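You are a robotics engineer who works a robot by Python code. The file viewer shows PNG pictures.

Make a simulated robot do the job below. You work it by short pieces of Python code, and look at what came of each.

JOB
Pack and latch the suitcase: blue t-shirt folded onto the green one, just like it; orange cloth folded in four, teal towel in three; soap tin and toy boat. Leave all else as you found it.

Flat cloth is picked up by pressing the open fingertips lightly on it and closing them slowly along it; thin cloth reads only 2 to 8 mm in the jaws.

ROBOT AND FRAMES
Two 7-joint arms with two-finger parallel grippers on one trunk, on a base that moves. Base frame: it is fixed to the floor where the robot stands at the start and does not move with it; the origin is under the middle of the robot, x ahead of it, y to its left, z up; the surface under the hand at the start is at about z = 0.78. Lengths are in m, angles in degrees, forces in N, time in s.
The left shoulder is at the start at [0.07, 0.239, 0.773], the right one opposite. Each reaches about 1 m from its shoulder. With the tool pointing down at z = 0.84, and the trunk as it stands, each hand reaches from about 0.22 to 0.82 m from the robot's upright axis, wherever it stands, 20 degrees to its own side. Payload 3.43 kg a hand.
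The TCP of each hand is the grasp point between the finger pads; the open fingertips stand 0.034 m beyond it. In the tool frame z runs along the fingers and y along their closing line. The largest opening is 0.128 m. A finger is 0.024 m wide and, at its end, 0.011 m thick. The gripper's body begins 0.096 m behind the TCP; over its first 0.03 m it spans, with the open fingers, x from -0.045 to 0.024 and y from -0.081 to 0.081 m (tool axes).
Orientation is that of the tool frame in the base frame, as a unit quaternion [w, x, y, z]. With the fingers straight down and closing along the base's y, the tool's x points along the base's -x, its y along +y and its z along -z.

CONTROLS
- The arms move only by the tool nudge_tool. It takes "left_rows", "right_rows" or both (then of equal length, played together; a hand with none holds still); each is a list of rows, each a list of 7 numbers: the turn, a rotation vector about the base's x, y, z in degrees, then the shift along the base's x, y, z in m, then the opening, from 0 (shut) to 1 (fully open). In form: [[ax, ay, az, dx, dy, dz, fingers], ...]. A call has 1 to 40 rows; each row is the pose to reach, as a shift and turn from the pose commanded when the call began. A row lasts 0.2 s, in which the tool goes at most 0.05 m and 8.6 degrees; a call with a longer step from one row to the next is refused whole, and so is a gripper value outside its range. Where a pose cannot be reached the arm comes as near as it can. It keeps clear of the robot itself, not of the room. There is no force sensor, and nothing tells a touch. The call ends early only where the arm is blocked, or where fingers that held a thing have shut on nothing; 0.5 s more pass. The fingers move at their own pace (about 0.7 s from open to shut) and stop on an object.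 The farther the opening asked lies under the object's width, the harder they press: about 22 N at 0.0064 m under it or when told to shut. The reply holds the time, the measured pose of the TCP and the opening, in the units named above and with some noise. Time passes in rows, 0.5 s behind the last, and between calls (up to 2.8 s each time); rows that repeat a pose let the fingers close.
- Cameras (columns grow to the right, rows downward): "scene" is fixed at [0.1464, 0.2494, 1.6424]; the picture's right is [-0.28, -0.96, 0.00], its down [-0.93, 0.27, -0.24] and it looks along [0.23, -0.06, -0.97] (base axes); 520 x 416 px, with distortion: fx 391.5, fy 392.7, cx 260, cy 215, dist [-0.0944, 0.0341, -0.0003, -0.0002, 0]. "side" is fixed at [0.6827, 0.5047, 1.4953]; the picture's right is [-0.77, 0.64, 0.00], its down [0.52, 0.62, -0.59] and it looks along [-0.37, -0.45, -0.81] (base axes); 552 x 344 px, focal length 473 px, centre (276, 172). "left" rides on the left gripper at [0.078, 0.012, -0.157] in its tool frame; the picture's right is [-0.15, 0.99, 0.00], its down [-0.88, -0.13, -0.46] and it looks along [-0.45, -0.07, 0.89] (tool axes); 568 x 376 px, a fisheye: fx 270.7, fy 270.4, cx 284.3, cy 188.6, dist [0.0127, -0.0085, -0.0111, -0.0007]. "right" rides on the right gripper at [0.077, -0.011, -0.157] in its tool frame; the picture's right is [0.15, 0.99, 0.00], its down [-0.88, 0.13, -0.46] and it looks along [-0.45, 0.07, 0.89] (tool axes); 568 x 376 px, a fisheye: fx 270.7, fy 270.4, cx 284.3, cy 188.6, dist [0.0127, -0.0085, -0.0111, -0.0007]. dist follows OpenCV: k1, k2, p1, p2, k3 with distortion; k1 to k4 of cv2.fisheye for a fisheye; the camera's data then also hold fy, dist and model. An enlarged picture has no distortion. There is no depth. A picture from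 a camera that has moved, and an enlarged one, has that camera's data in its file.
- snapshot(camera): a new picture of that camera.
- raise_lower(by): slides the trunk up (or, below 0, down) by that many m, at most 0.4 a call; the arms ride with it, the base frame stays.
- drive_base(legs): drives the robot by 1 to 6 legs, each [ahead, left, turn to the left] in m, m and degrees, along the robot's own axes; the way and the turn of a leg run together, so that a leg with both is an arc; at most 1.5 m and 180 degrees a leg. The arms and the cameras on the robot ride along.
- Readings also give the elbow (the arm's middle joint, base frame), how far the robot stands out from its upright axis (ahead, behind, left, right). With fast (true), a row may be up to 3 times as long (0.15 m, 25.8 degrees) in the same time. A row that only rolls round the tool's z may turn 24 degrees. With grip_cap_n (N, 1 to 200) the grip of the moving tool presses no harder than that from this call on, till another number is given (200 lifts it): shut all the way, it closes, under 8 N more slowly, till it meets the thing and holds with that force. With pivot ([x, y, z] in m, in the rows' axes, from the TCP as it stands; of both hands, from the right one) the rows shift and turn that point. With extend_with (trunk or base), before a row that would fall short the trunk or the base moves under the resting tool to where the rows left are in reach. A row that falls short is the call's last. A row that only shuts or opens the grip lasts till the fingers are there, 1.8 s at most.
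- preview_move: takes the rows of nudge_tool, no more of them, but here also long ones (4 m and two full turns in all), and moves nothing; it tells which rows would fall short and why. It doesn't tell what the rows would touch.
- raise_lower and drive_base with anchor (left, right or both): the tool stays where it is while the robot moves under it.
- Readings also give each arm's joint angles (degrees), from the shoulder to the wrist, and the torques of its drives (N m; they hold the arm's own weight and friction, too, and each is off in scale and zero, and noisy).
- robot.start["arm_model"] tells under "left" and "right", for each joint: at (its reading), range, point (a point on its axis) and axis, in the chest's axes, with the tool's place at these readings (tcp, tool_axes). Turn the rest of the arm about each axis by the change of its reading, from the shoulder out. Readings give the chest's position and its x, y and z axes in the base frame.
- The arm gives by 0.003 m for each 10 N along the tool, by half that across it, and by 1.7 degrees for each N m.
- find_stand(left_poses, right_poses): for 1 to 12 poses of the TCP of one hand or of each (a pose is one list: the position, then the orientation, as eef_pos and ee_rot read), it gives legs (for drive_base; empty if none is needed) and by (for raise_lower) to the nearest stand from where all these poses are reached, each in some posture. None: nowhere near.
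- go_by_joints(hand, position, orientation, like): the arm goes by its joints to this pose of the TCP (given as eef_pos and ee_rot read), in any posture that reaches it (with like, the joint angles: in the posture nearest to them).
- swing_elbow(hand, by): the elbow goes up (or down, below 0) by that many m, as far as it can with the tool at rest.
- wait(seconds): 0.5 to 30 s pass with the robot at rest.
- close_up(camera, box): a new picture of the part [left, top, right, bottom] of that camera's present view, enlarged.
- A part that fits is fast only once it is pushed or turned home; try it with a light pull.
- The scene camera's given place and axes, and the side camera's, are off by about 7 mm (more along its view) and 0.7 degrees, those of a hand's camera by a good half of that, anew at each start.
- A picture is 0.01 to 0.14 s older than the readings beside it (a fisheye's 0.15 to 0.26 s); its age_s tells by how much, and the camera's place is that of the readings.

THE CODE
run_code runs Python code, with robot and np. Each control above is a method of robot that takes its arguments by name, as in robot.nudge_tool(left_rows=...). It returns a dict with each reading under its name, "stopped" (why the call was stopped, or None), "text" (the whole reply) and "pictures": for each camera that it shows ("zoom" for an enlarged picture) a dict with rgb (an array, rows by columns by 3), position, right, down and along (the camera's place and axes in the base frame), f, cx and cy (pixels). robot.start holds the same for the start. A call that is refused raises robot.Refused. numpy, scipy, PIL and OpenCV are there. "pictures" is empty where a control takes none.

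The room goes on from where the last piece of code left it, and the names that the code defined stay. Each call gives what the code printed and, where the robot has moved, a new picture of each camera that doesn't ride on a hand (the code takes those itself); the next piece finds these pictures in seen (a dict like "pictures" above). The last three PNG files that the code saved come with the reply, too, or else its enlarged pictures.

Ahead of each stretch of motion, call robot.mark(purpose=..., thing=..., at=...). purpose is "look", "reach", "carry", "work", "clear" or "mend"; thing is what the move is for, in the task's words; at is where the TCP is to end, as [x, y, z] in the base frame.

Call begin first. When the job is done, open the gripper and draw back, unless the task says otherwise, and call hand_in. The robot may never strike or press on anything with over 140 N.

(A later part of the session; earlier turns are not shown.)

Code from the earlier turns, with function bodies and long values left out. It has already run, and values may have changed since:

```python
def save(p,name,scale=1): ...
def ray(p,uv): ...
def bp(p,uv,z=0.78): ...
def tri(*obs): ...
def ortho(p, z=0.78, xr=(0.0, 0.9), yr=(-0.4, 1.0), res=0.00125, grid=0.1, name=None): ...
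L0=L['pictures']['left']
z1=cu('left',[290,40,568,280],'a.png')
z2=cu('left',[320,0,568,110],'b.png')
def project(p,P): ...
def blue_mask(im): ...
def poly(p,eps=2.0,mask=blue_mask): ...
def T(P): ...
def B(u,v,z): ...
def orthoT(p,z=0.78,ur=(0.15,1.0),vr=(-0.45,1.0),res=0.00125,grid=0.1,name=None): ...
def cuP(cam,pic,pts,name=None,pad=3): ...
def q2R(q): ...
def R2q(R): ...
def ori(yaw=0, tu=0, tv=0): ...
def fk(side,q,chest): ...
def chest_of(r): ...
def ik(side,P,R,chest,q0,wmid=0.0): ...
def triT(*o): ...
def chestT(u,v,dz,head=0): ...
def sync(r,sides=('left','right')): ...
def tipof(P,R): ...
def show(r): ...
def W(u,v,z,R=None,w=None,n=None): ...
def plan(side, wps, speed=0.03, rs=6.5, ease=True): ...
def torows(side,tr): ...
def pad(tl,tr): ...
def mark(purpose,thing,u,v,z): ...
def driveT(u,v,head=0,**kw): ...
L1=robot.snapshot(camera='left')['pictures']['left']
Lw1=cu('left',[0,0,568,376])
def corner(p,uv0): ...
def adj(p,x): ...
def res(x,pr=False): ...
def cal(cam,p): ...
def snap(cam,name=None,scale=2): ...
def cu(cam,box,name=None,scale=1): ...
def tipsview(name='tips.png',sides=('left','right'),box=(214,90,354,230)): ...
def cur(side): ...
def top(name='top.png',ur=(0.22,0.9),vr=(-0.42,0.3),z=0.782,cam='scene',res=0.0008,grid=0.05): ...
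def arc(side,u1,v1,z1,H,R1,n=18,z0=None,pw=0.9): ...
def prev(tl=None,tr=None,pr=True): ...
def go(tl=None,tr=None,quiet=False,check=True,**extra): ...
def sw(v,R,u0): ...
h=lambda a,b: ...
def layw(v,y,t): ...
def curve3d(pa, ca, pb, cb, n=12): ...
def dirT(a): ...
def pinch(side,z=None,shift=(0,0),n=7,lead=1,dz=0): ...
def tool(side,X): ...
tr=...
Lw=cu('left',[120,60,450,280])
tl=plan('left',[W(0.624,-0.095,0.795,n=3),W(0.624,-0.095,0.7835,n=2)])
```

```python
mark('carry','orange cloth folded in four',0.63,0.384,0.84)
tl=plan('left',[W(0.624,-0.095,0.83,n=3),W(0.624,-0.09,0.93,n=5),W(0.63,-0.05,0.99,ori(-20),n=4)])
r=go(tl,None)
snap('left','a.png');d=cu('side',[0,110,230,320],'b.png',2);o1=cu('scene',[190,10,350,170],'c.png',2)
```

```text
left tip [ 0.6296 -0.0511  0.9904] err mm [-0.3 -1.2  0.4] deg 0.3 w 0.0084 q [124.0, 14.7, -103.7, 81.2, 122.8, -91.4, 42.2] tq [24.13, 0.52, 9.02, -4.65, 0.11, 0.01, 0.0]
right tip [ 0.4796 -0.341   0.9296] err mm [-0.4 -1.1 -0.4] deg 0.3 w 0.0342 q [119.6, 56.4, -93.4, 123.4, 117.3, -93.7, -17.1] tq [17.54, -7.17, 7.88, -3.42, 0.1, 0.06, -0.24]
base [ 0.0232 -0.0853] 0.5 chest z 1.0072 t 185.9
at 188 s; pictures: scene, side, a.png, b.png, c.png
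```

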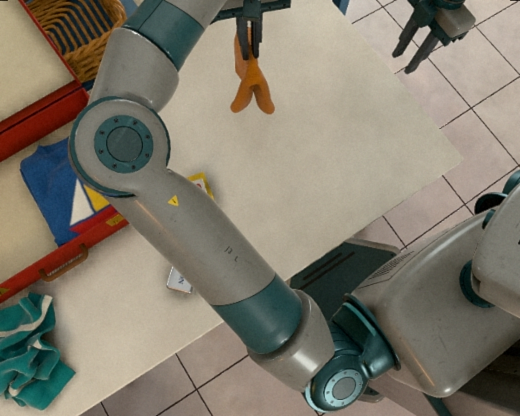

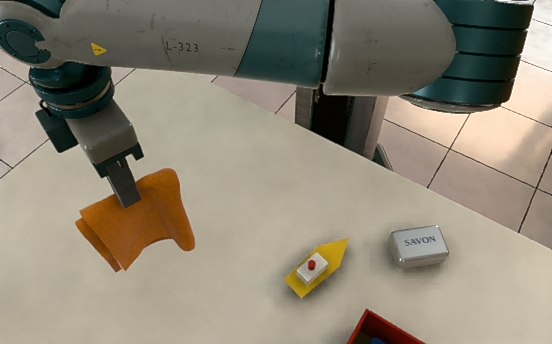

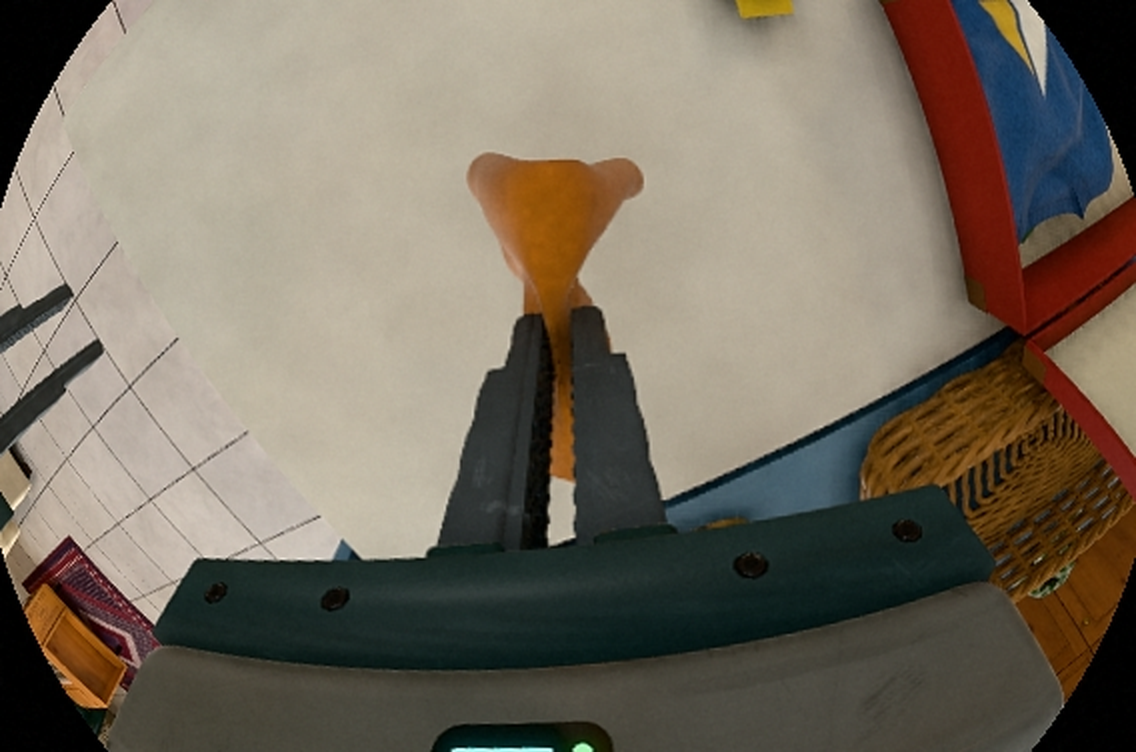

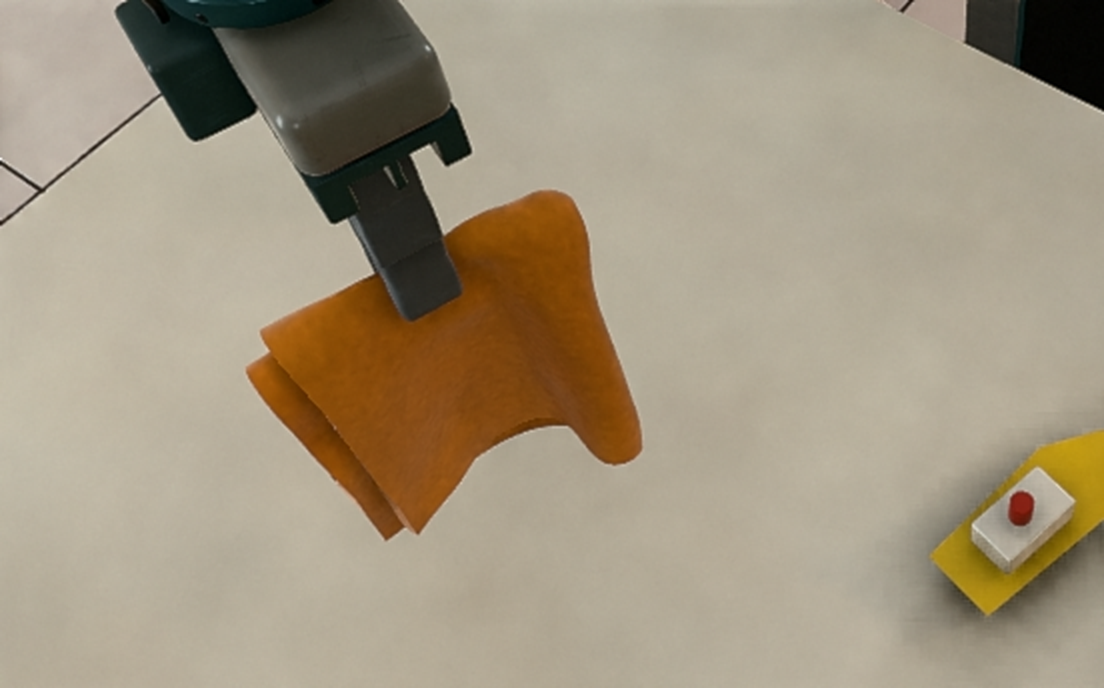

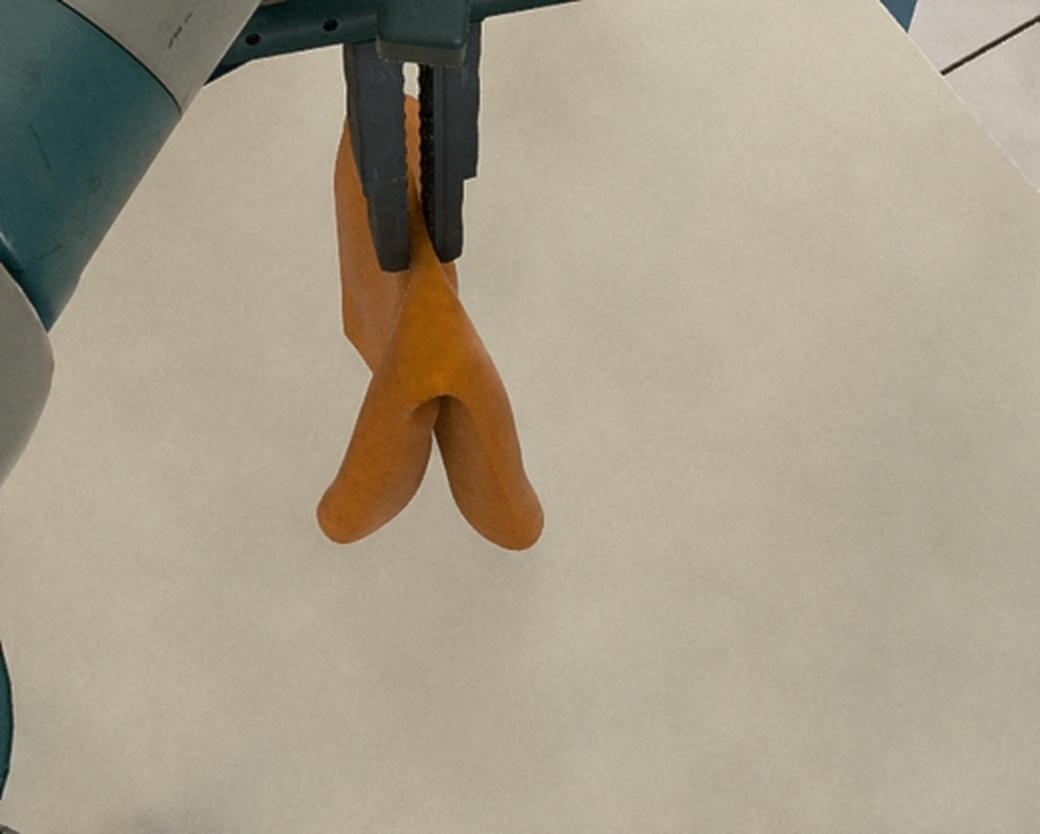

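```python
tl=plan('left',[W(0.66,-0.09,1.03,ori(-55,0,-8),n=6),W(0.70,-0.12,1.035,ori(-90,0,-15),n=6)])
r=go(tl,None,quiet=True)
r=driveT(0.03,0.43)
Lp=snap('left','a.png');o1=cu('scene',[0,80,180,260],'b.png',2)
```

```text
left tip [0.7061 0.3856 1.0354] err mm [0. 0. 0.] deg 0.0 w 0.0078 q [121.6, 5.7, -95.2, 70.0, 106.4, -92.1, -26.6] tq [24.82, 1.37, 8.63, -4.37, -0.11, 0.15, -0.04]
right tip [0.4847 0.1669 0.93  ] err mm [0. 0. 0.] deg 0.0 w 0.0342 q [119.6, 56.3, -93.4, 123.4, 117.3, -93.6, -16.9] tq [17.46, -5.6, 7.83, -3.17, 0.04, -0.12, -0.25]
base [0.0306 0.42  ] 0.3 chest z 1.0078 t 195.7
at 198 s; pictures: scene, side, a.png, b.png
```

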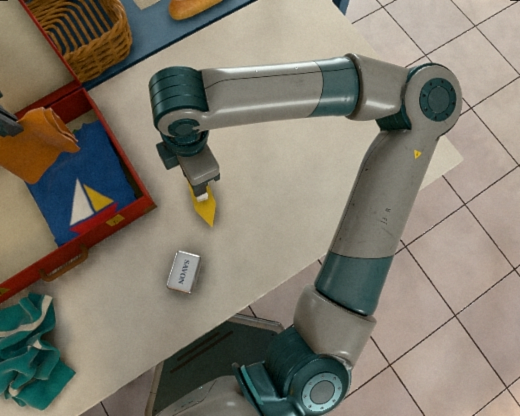

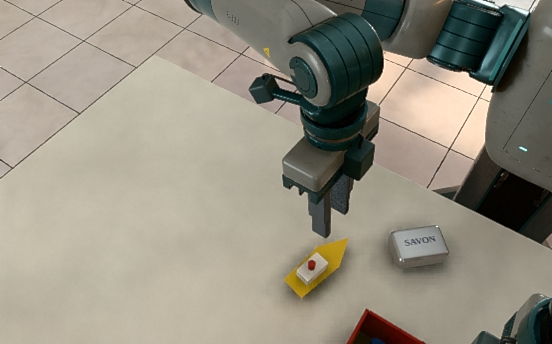

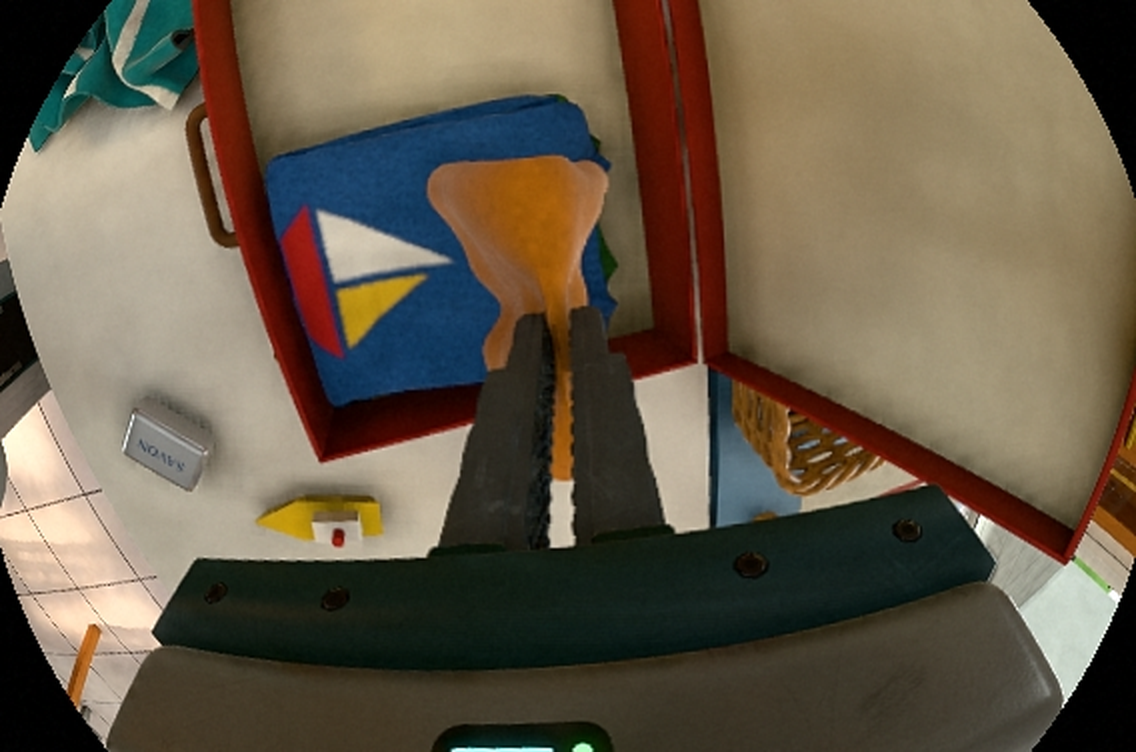

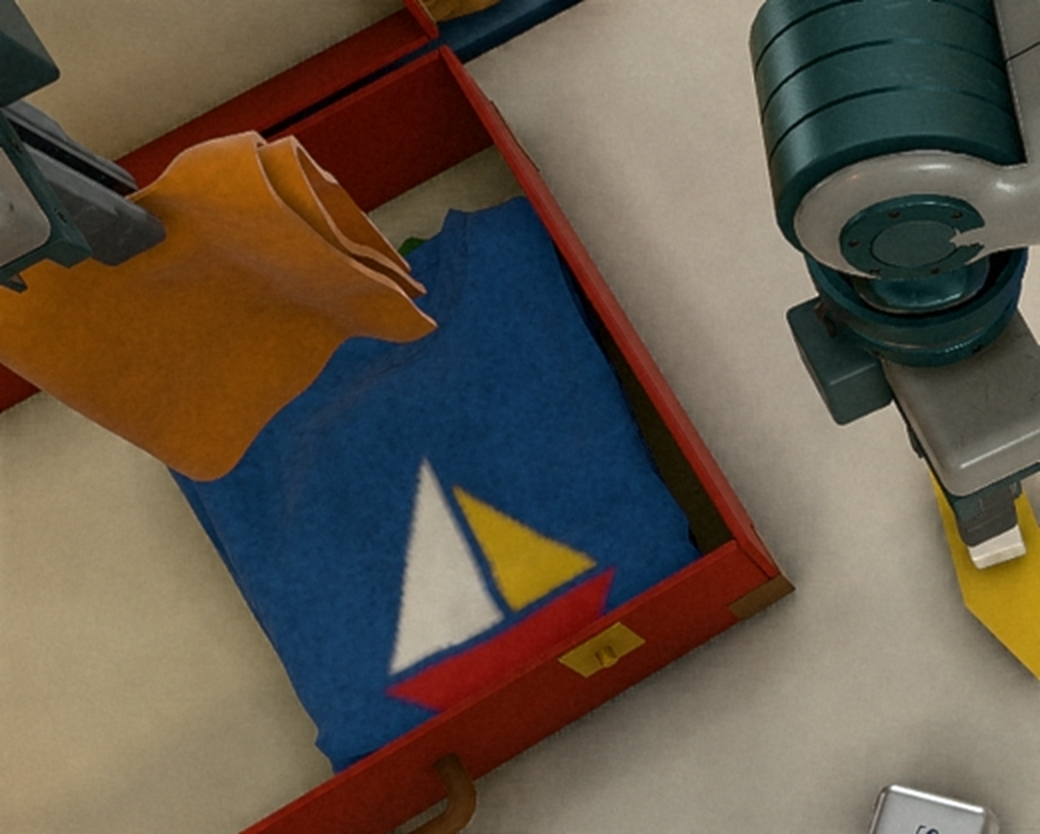

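```python
print('sail tip',triT((Lp,h(452,261)),(o1,h(425,459))),'sail foot',triT((Lp,h(317,208)),(o1,h(390,675))),'yellow',triT((Lp,h(346,349)),(o1,h(595,565))))
print('near half left corner',triT((Lp,h(437,180)),(o1,h(212,472))),'near half right corner',triT((Lp,h(487,365)),(o1,h(438,326))))
```

```text
sail tip (array([0.6752, 0.3781, 0.8228]), [0.0013, 0.0013]) sail foot (array([0.5877, 0.4411, 0.8206]), [0.0009, 0.0009]) yellow (array([0.5807, 0.3329, 0.8253]), [0.0013, 0.0013])
near half left corner (array([0.6757, 0.4431, 0.9013]), [0.0021, 0.0021]) near half right corner (array([0.6811, 0.3264, 0.9062]), [0.0017, 0.0017])
at 198 s; pictures: none, as the robot has not moved
```

```python
mark('carry','orange cloth into the suitcase',0.612,0.386,0.846)
tl=plan('left',[W(0.755,0.386,0.995,ori(-90,0,-25),n=4),W(0.765,0.386,0.958,ori(-90,0,-28),n=3),W(0.745,0.386,0.943,n=2),W(0.705,0.386,0.928,ori(-90,0,-30),n=3),W(0.655,0.386,0.885,ori(-90,0,-33),n=4),W(0.612,0.386,0.846,ori(-90,0,-35),n=5)])
r=go(tl,None)
Lp=cu('left',[170,50,450,290],'a.png',2);o1=cu('scene',[0,100,170,260],'b.png',2)
```

```text
left tip [0.6117 0.3861 0.846 ] err mm [-0.3 -0.   0. ] deg 0.3 w 0.0075 q [116.1, 9.2, -107.2, 118.7, 72.9, -78.3, 22.2] tq [21.74, 0.94, 8.85, -2.81, -0.39, -0.26, 0.11]
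right tip [0.4846 0.1663 0.9299] err mm [-0.1 -0.6 -0.1] deg 0.0 w 0.0342 q [119.6, 56.3, -93.4, 123.4, 117.2, -93.6, -17.0] tq [17.84, -6.79, 8.02, -2.8, 0.08, 0.08, -0.22]
base [0.0306 0.42  ] 0.3 chest z 1.0084 t 203.5
at 204 s; pictures: scene, side, a.png, b.png
```

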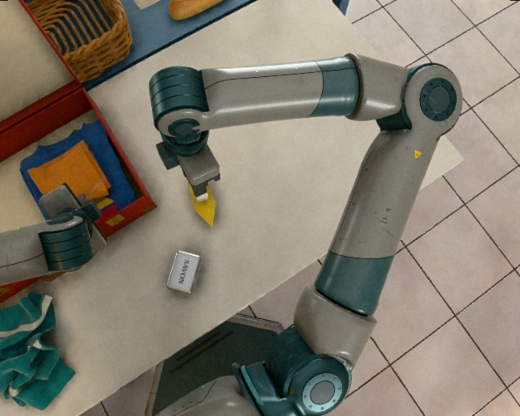

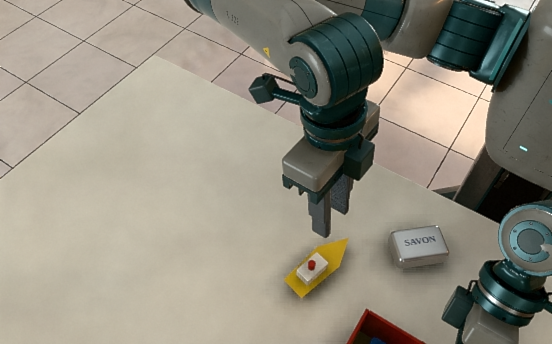

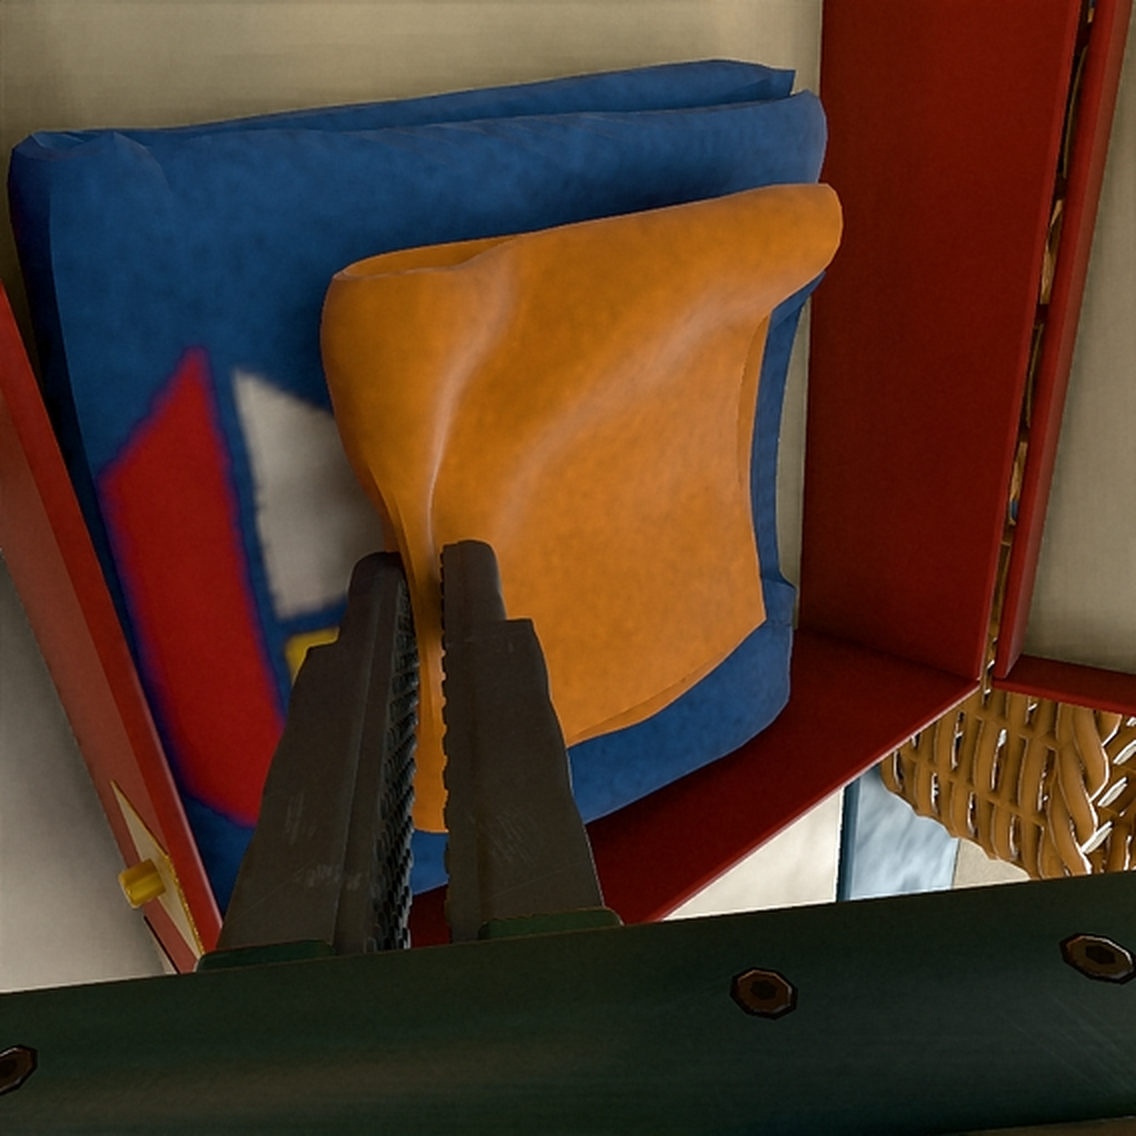

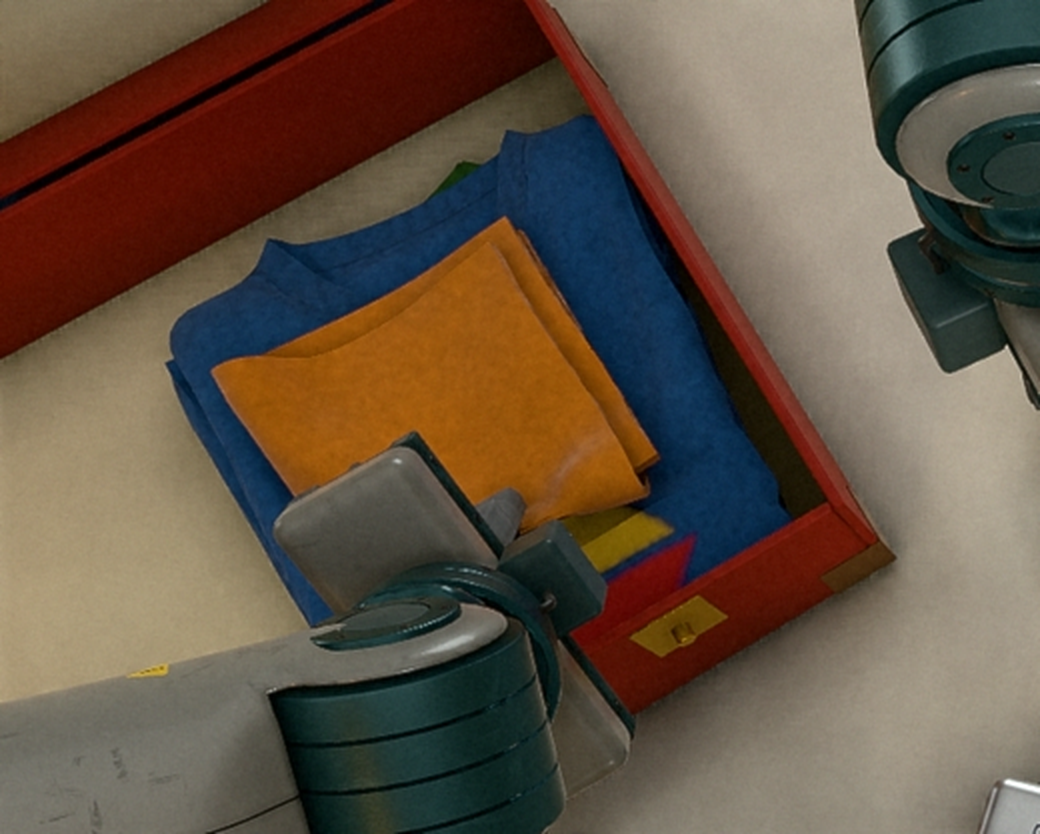

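```python
mark('clear','orange cloth',0.57,0.45,0.93)
tl=plan('left',[W(0.611,0.386,0.844,n=1),W(0.611,0.386,0.848,w=0.028,n=2),W(0.595,0.386,0.88,n=3),W(0.575,0.45,0.93,ori(-90,0,-18),0.04,n=4)])
r=go(tl,None)
Lp=cu('left',[260,90,470,280],'a.png',2);o1=cu('scene',[10,110,160,250],'b.png',2);t1=cu('scene',[0,285,90,416],'c.png',2)
```

```text
left tip [0.5744 0.4501 0.9304] err mm [-0.7 -0.   0.4] deg 0.3 w 0.0396 q [121.5, 20.8, -97.8, 113.9, 100.2, -82.4, 1.0] tq [21.99, 0.09, 9.19, -4.08, -0.28, -0.03, 0.06]
right tip [0.4845 0.1664 0.9299] err mm [-0.1 -0.5 -0.1] deg 0.0 w 0.0342 q [119.6, 56.3, -93.4, 123.3, 117.3, -93.7, -17.0] tq [17.54, -7.05, 7.59, -2.89, 0.03, 0.16, -0.19]
base [0.0306 0.42  ] 0.3 chest z 1.0073 t 206.6
at 207 s; pictures: scene, side, a.png, b.png, c.png
```

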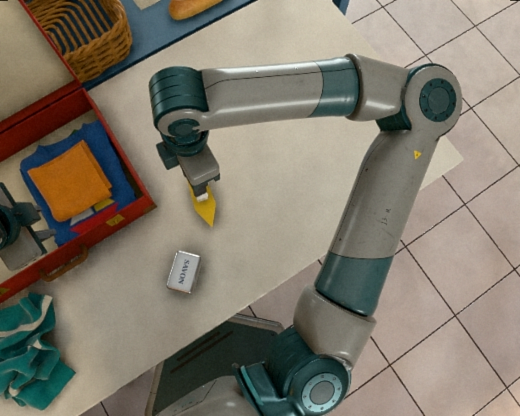

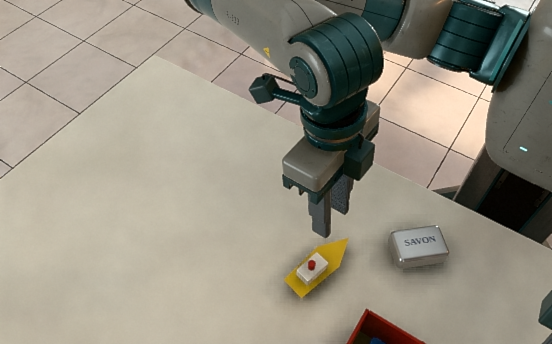

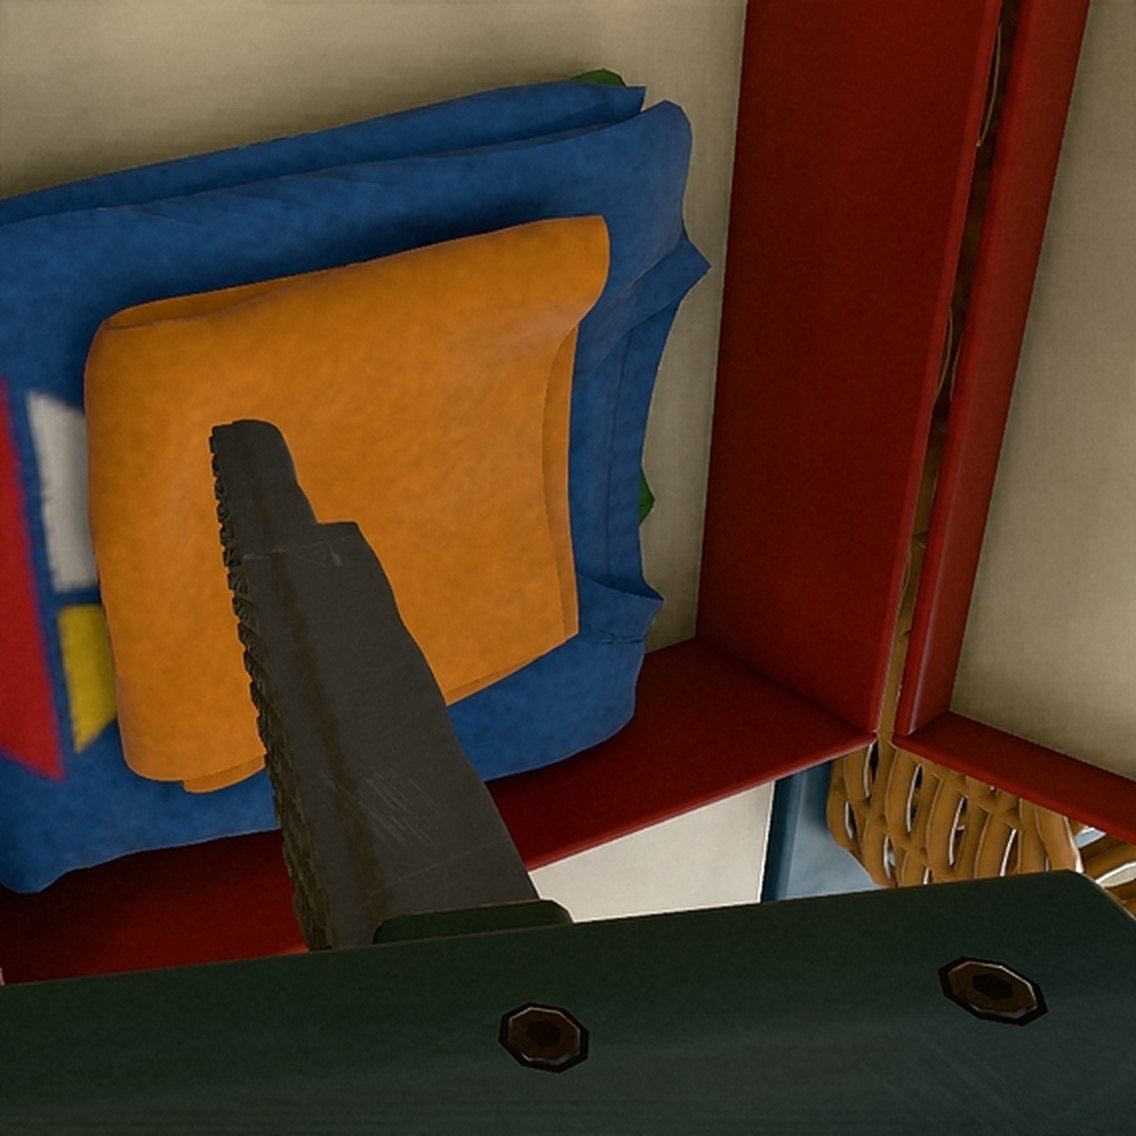

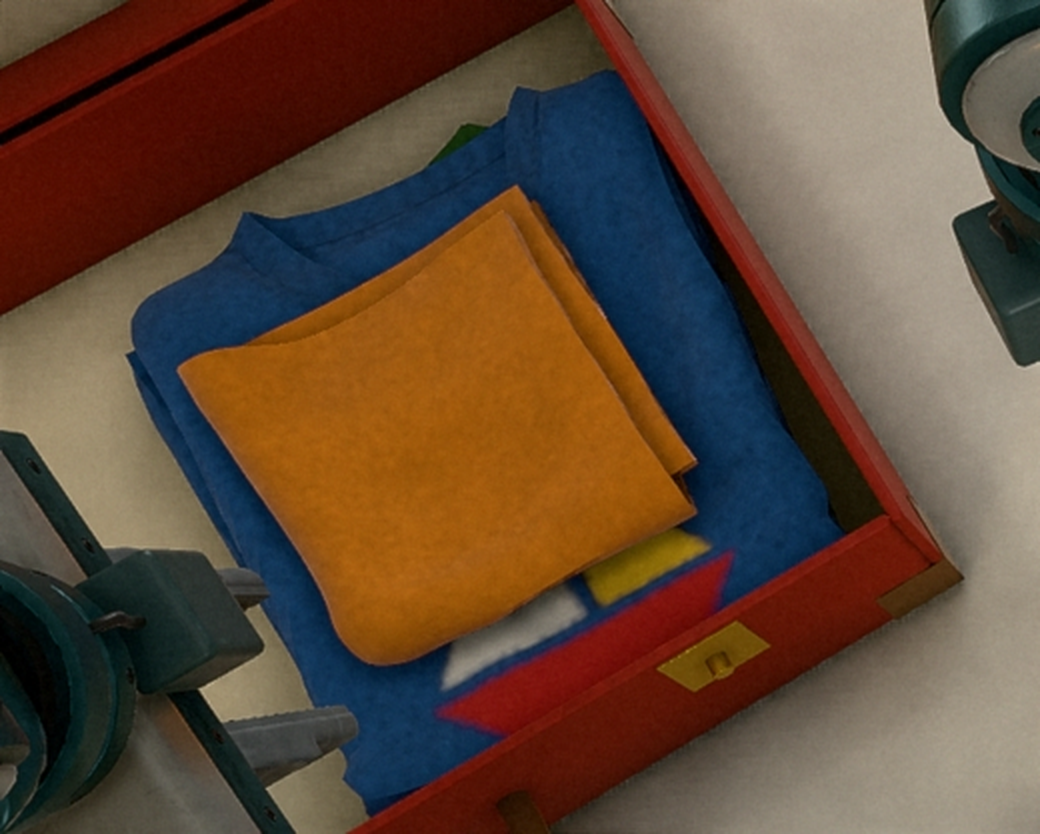

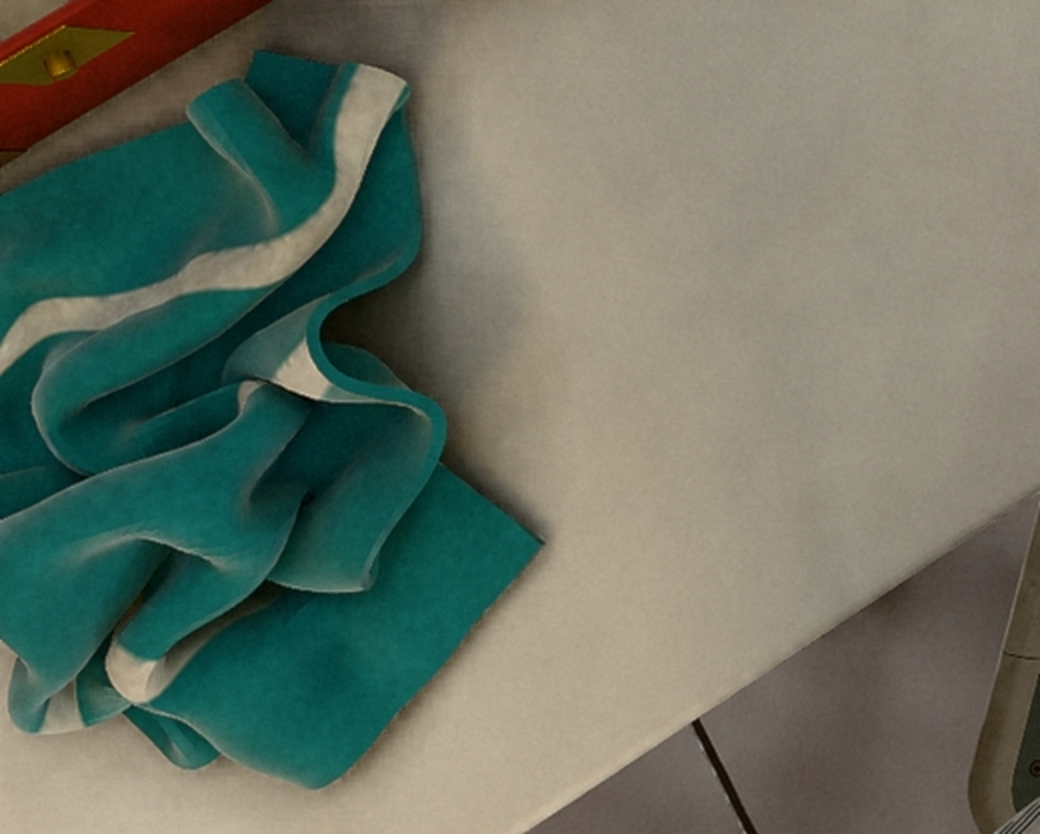

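```python
z2c=cal('left',z2);Lw1c=cal('left',Lw1);L1c=cal('left',L1);L0c=cal('left',L0);z1c=cal('left',z1)
save(Lw1,'a.png',2)
orthoT(z2c,0.785,(0.24,0.58),(0.52,0.86),0.0004,0.05,'b.png')
tw=cu('left',[0,0,568,376]);t2=cu('left',[60,0,240,80],'c.png',2)
```

```text
at 207 s; pictures: a.png, b.png, c.png
```

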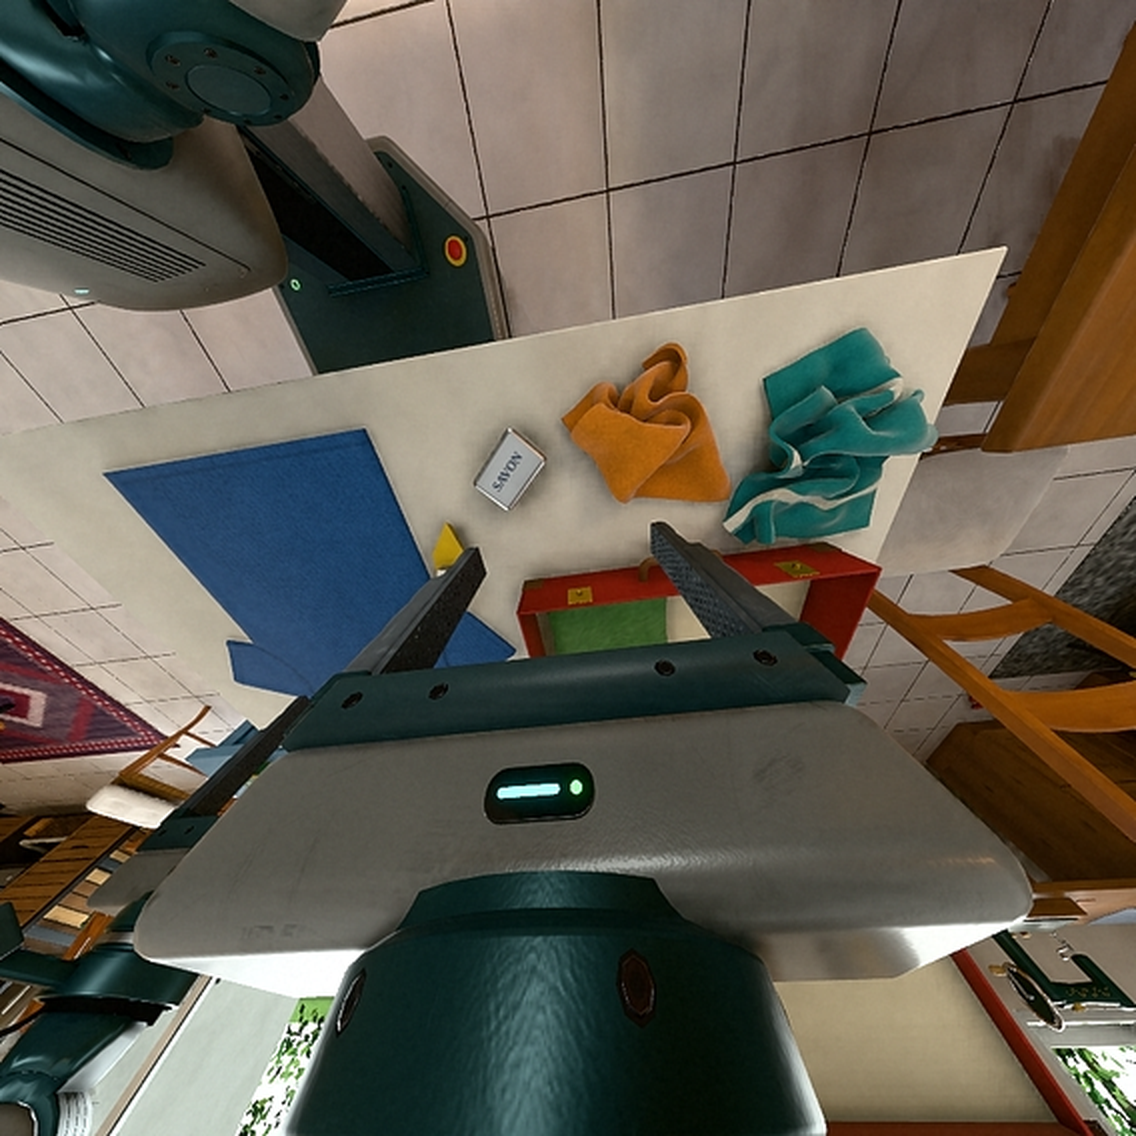

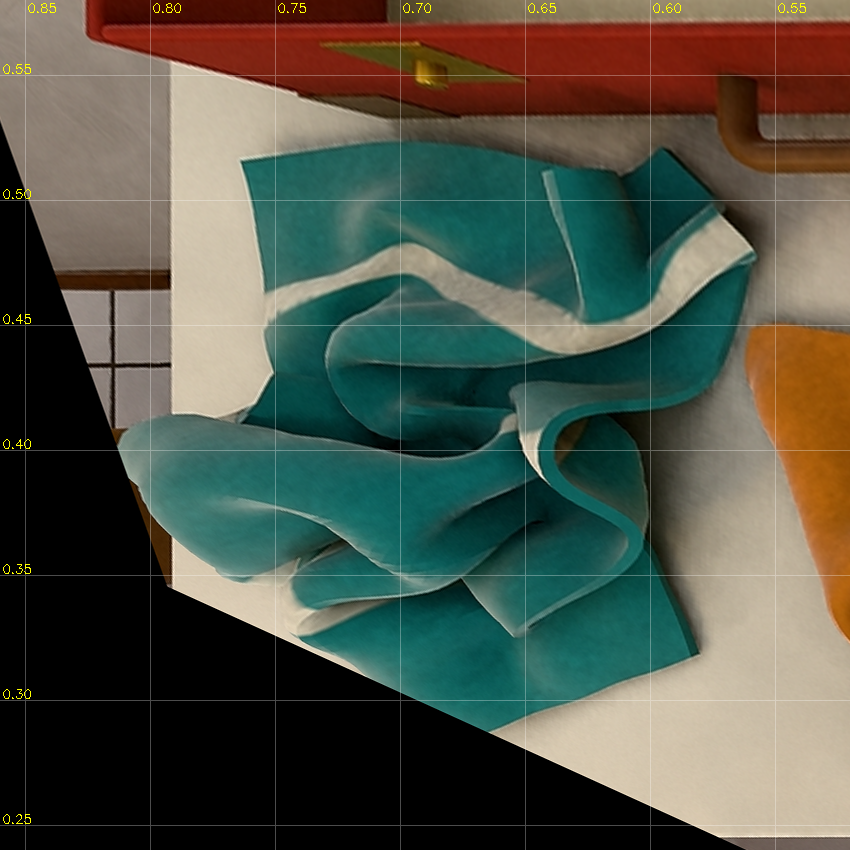

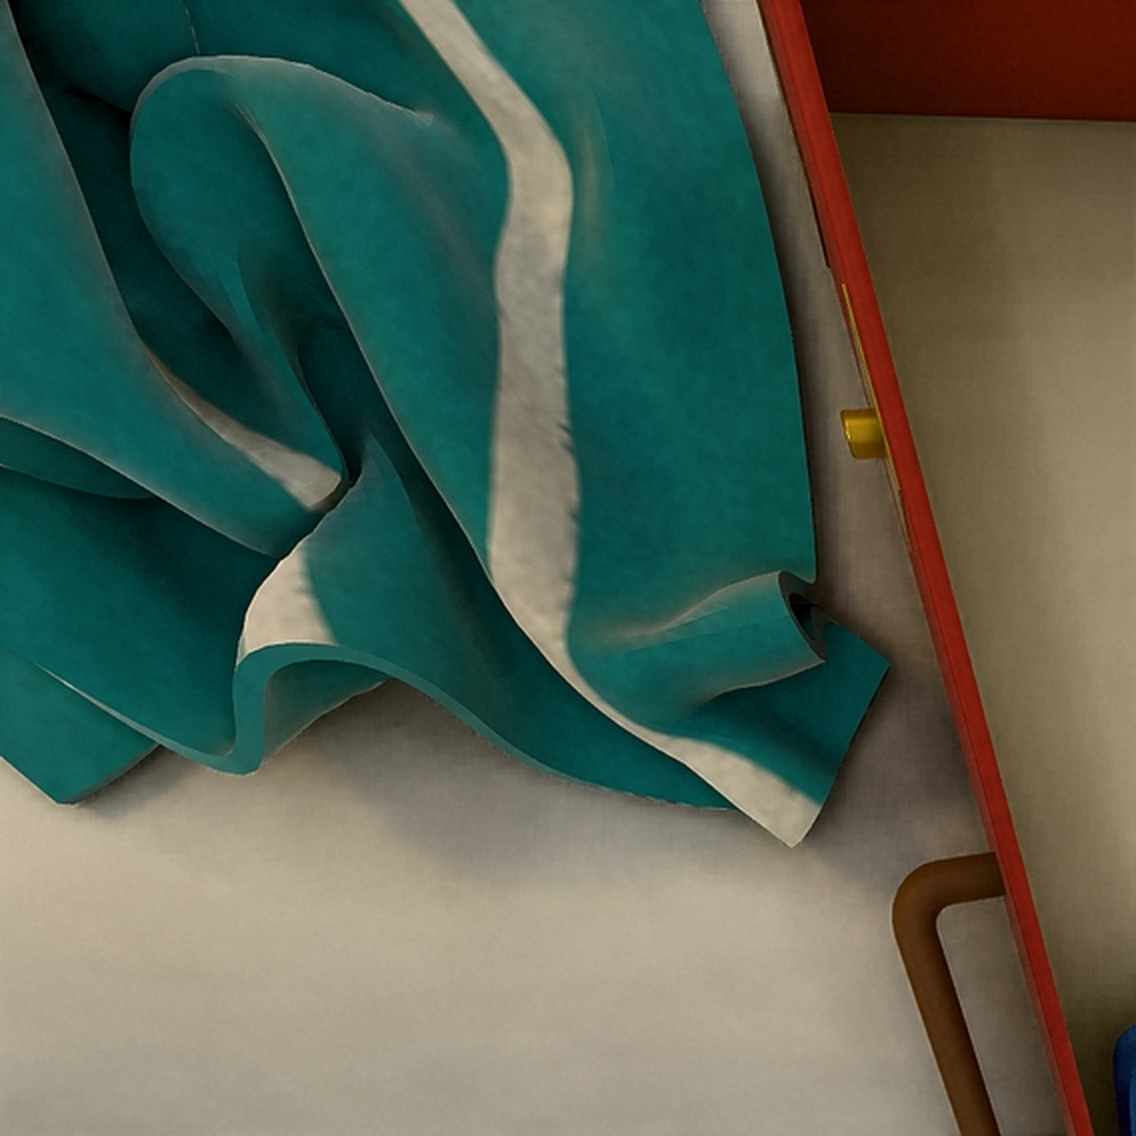

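```python
print('C2',triT((t1,h(255,52)),(t2,h(889,663))))
print('stripe a',triT((t1,h(357,63)),(t2,h(823,808))))
print('stripe b',triT((t1,h(408,85)),(t2,h(793,848))))
print('curl a',triT((t1,h(188,108)),(t2,h(779,573))))
print('curl b',triT((t1,h(243,82)),(t2,h(824,659))))
print('C1',triT((z2c,(443.5,326)),(L1c,h(1027,316))))
print('peg L',triT((t1,h(62,68)),(t2,h(846,435))))
print('table corner',T(bp(Lw1c,h(1006,247),0.78)),'other table corner',triT((Lw1c,h(983,449)),(z2c,(519,225))))
orthoT(t2,0.785,(0.42,0.56),(0.53,0.70),0.0002,0.01,'a.png');orthoT(t1,0.785,(0.42,0.56),(0.53,0.70),0.0002,0.01,'b.png');
```

```text
C2 (array([0.5214, 0.5989, 0.7803]), [0.0, 0.0])
stripe a (array([0.4921, 0.5625, 0.7975]), [0.0002, 0.0002])
stripe b (array([0.4787, 0.5546, 0.7878]), [0.0002, 0.0002])
curl a (array([0.503 , 0.6104, 0.8163]), [0.0014, 0.0014])
curl b (array([0.5057, 0.596 , 0.8035]), [0.0003, 0.0003])
C1 (array([0.5149, 0.7569, 0.791 ]), [0.0005, 0.0005])
peg L (array([0.5279, 0.6255, 0.8443]), [0.0011, 0.0011])
table corner [0.2415 0.7971 0.78  ] other table corner (array([0.489 , 1.1921, 0.5333]), [0.0189, 0.0189])
at 207 s; pictures: a.png, b.png
```

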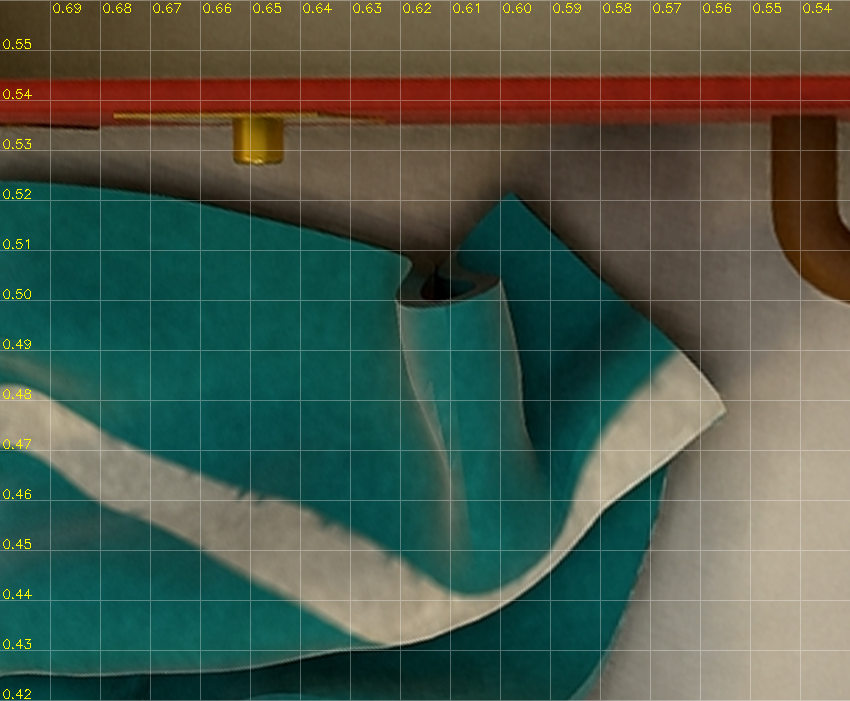

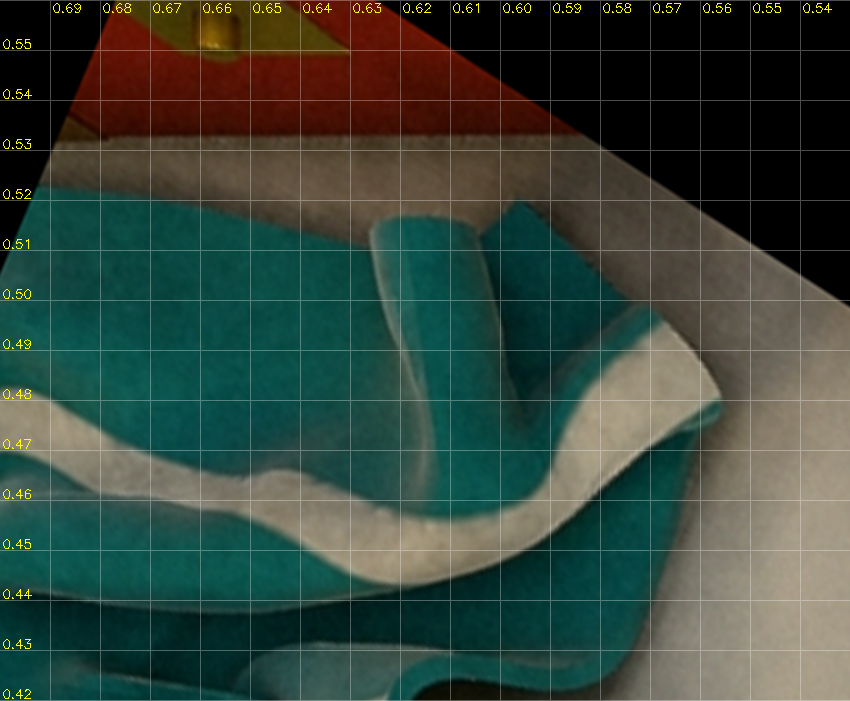

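```python
print('other table corner',T(bp(Lw1c,h(983,449),0.76)),'chair post',triT((Lw1c,h(880,603)),(z1c,h(1040,465))),[T(bp(Lw1c,h(1130,830),z)) for z in (0.8,0.9,1.0)])
mark('reach','teal towel: left corner',0.505,0.738,0.785)
tl=plan('left',[W(0.53,0.66,0.925,ori(-88,-2,-4),0.038,n=7),W(0.507,0.737,0.885,ori(-86,-3,6),n=4),W(0.505,0.738,0.83,ori(-86,-3,7),n=3)])
r=go(tl,None)
tv_=tipsview('a.png',sides=('left',),box=(174,50,394,250));orthoT(tv_[0],0.785,(0.44,0.56),(0.66,0.80),0.0002,0.01,'b.png');
```

```text
other table corner [0.4363 0.9036 0.76  ] chair post (array([0.8838, 1.1602, 0.5495]), [0.0153, 0.0153]) [array([1.6141, 1.8655, 0.8   ]), array([1.2451, 1.4285, 0.9   ]), array([0.8762, 0.9915, 1.    ])]
left tip [0.5045 0.7382 0.83  ] err mm [-0.6  0.3 -0. ] deg 0.2 w 0.0396 q [113.0, 59.8, -104.7, 118.5, 109.8, -90.5, -29.4] tq [17.15, -6.97, 9.75, -2.33, 0.28, 0.11, 0.12]
right tip [0.4846 0.1675 0.9301] err mm [-0.   0.5  0.1] deg 0.0 w 0.0342 q [119.5, 56.4, -93.5, 123.4, 117.2, -93.6, -17.1] tq [17.06, -6.42, 8.24, -2.46, 0.03, 0.07, -0.17]
base [0.0306 0.42  ] 0.3 chest z 1.0085 t 210.7
at 211 s; pictures: scene, side, a.png, b.png
```

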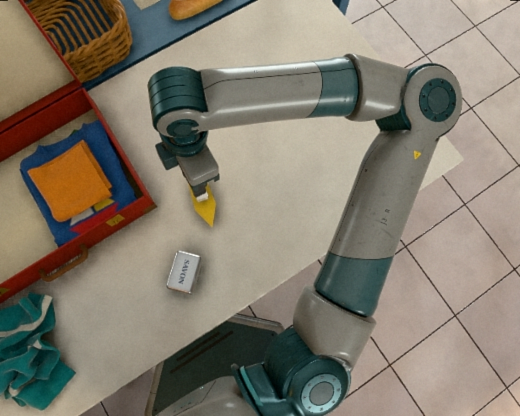

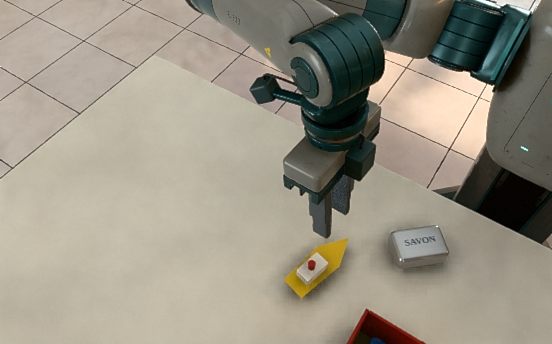

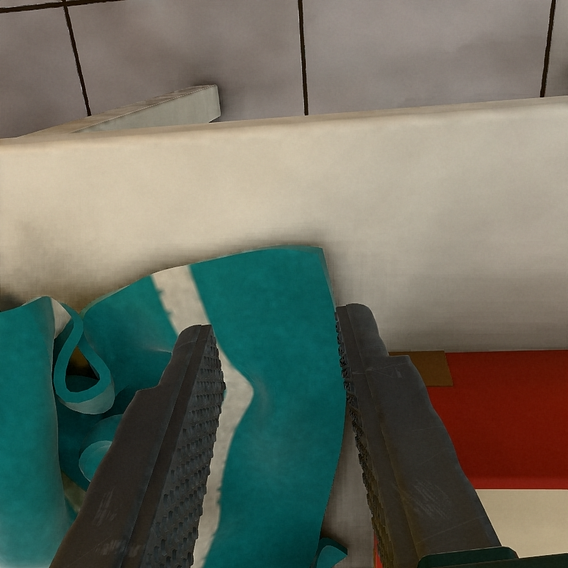

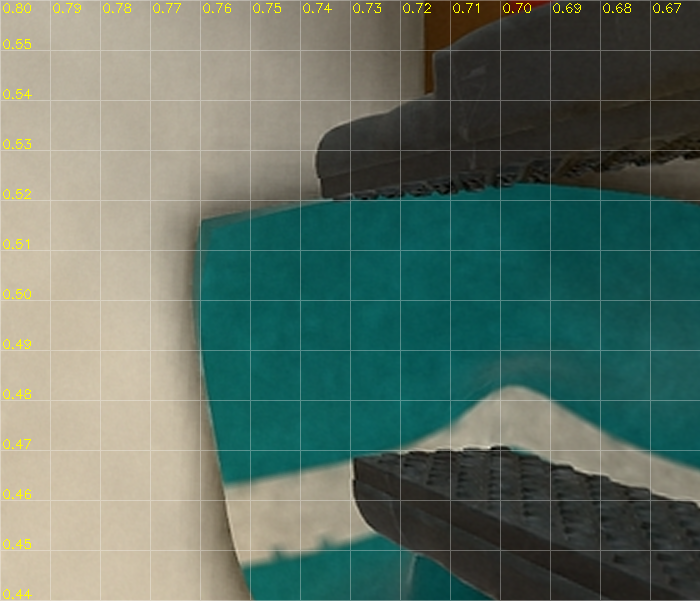

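```python
tl=plan('left',[W(0.5045,0.741,0.795,ori(-84,-3,6),n=3),W(0.5045,0.741,0.7815,n=2)])
r=go(tl,None)
tipsview('a.png',sides=('left',),box=(194,60,374,230))
r=go(pinch('left',0.7813,(-0.009,-0.001),dz=0.0005,n=8),None)
tv_=tipsview('b.png',sides=('left',),box=(194,60,374,230))
```

```text
left tip [0.5042 0.7411 0.7829] err mm [-0.4 -0.1  1.4] deg 0.3 w 0.0396 q [108.4, 60.8, -106.1, 120.6, 104.0, -86.3, -26.8] tq [15.91, -4.8, 8.92, -1.31, 0.19, -0.04, 0.08]
right tip [0.4845 0.1675 0.9302] err mm [-0.1  0.6  0.2] deg 0.0 w 0.0342 q [119.5, 56.4, -93.5, 123.4, 117.2, -93.6, -17.1] tq [17.0, -6.97, 7.81, -2.43, 0.1, 0.01, -0.12]
base [0.0306 0.42  ] 0.3 chest z 1.0085 t 212.1
left tip [0.4948 0.7403 0.7835] err mm [-0.6  0.2  1.7] deg 0.3 w 0.0033 q [108.5, 61.5, -105.9, 122.0, 104.2, -86.5, -26.1] tq [15.71, -4.96, 8.55, -1.68, -0.05, 0.02, 0.02]
right tip [0.4844 0.1673 0.9302] err mm [-0.3  0.4  0.2] deg 0.0 w 0.0342 q [119.5, 56.4, -93.5, 123.4, 117.1, -93.6, -17.1] tq [17.19, -6.57, 8.09, -2.62, 0.07, -0.02, -0.15]
base [0.0306 0.42  ] 0.3 chest z 1.0085 t 215.1
at 215 s; pictures: scene, side, a.png, b.png
```

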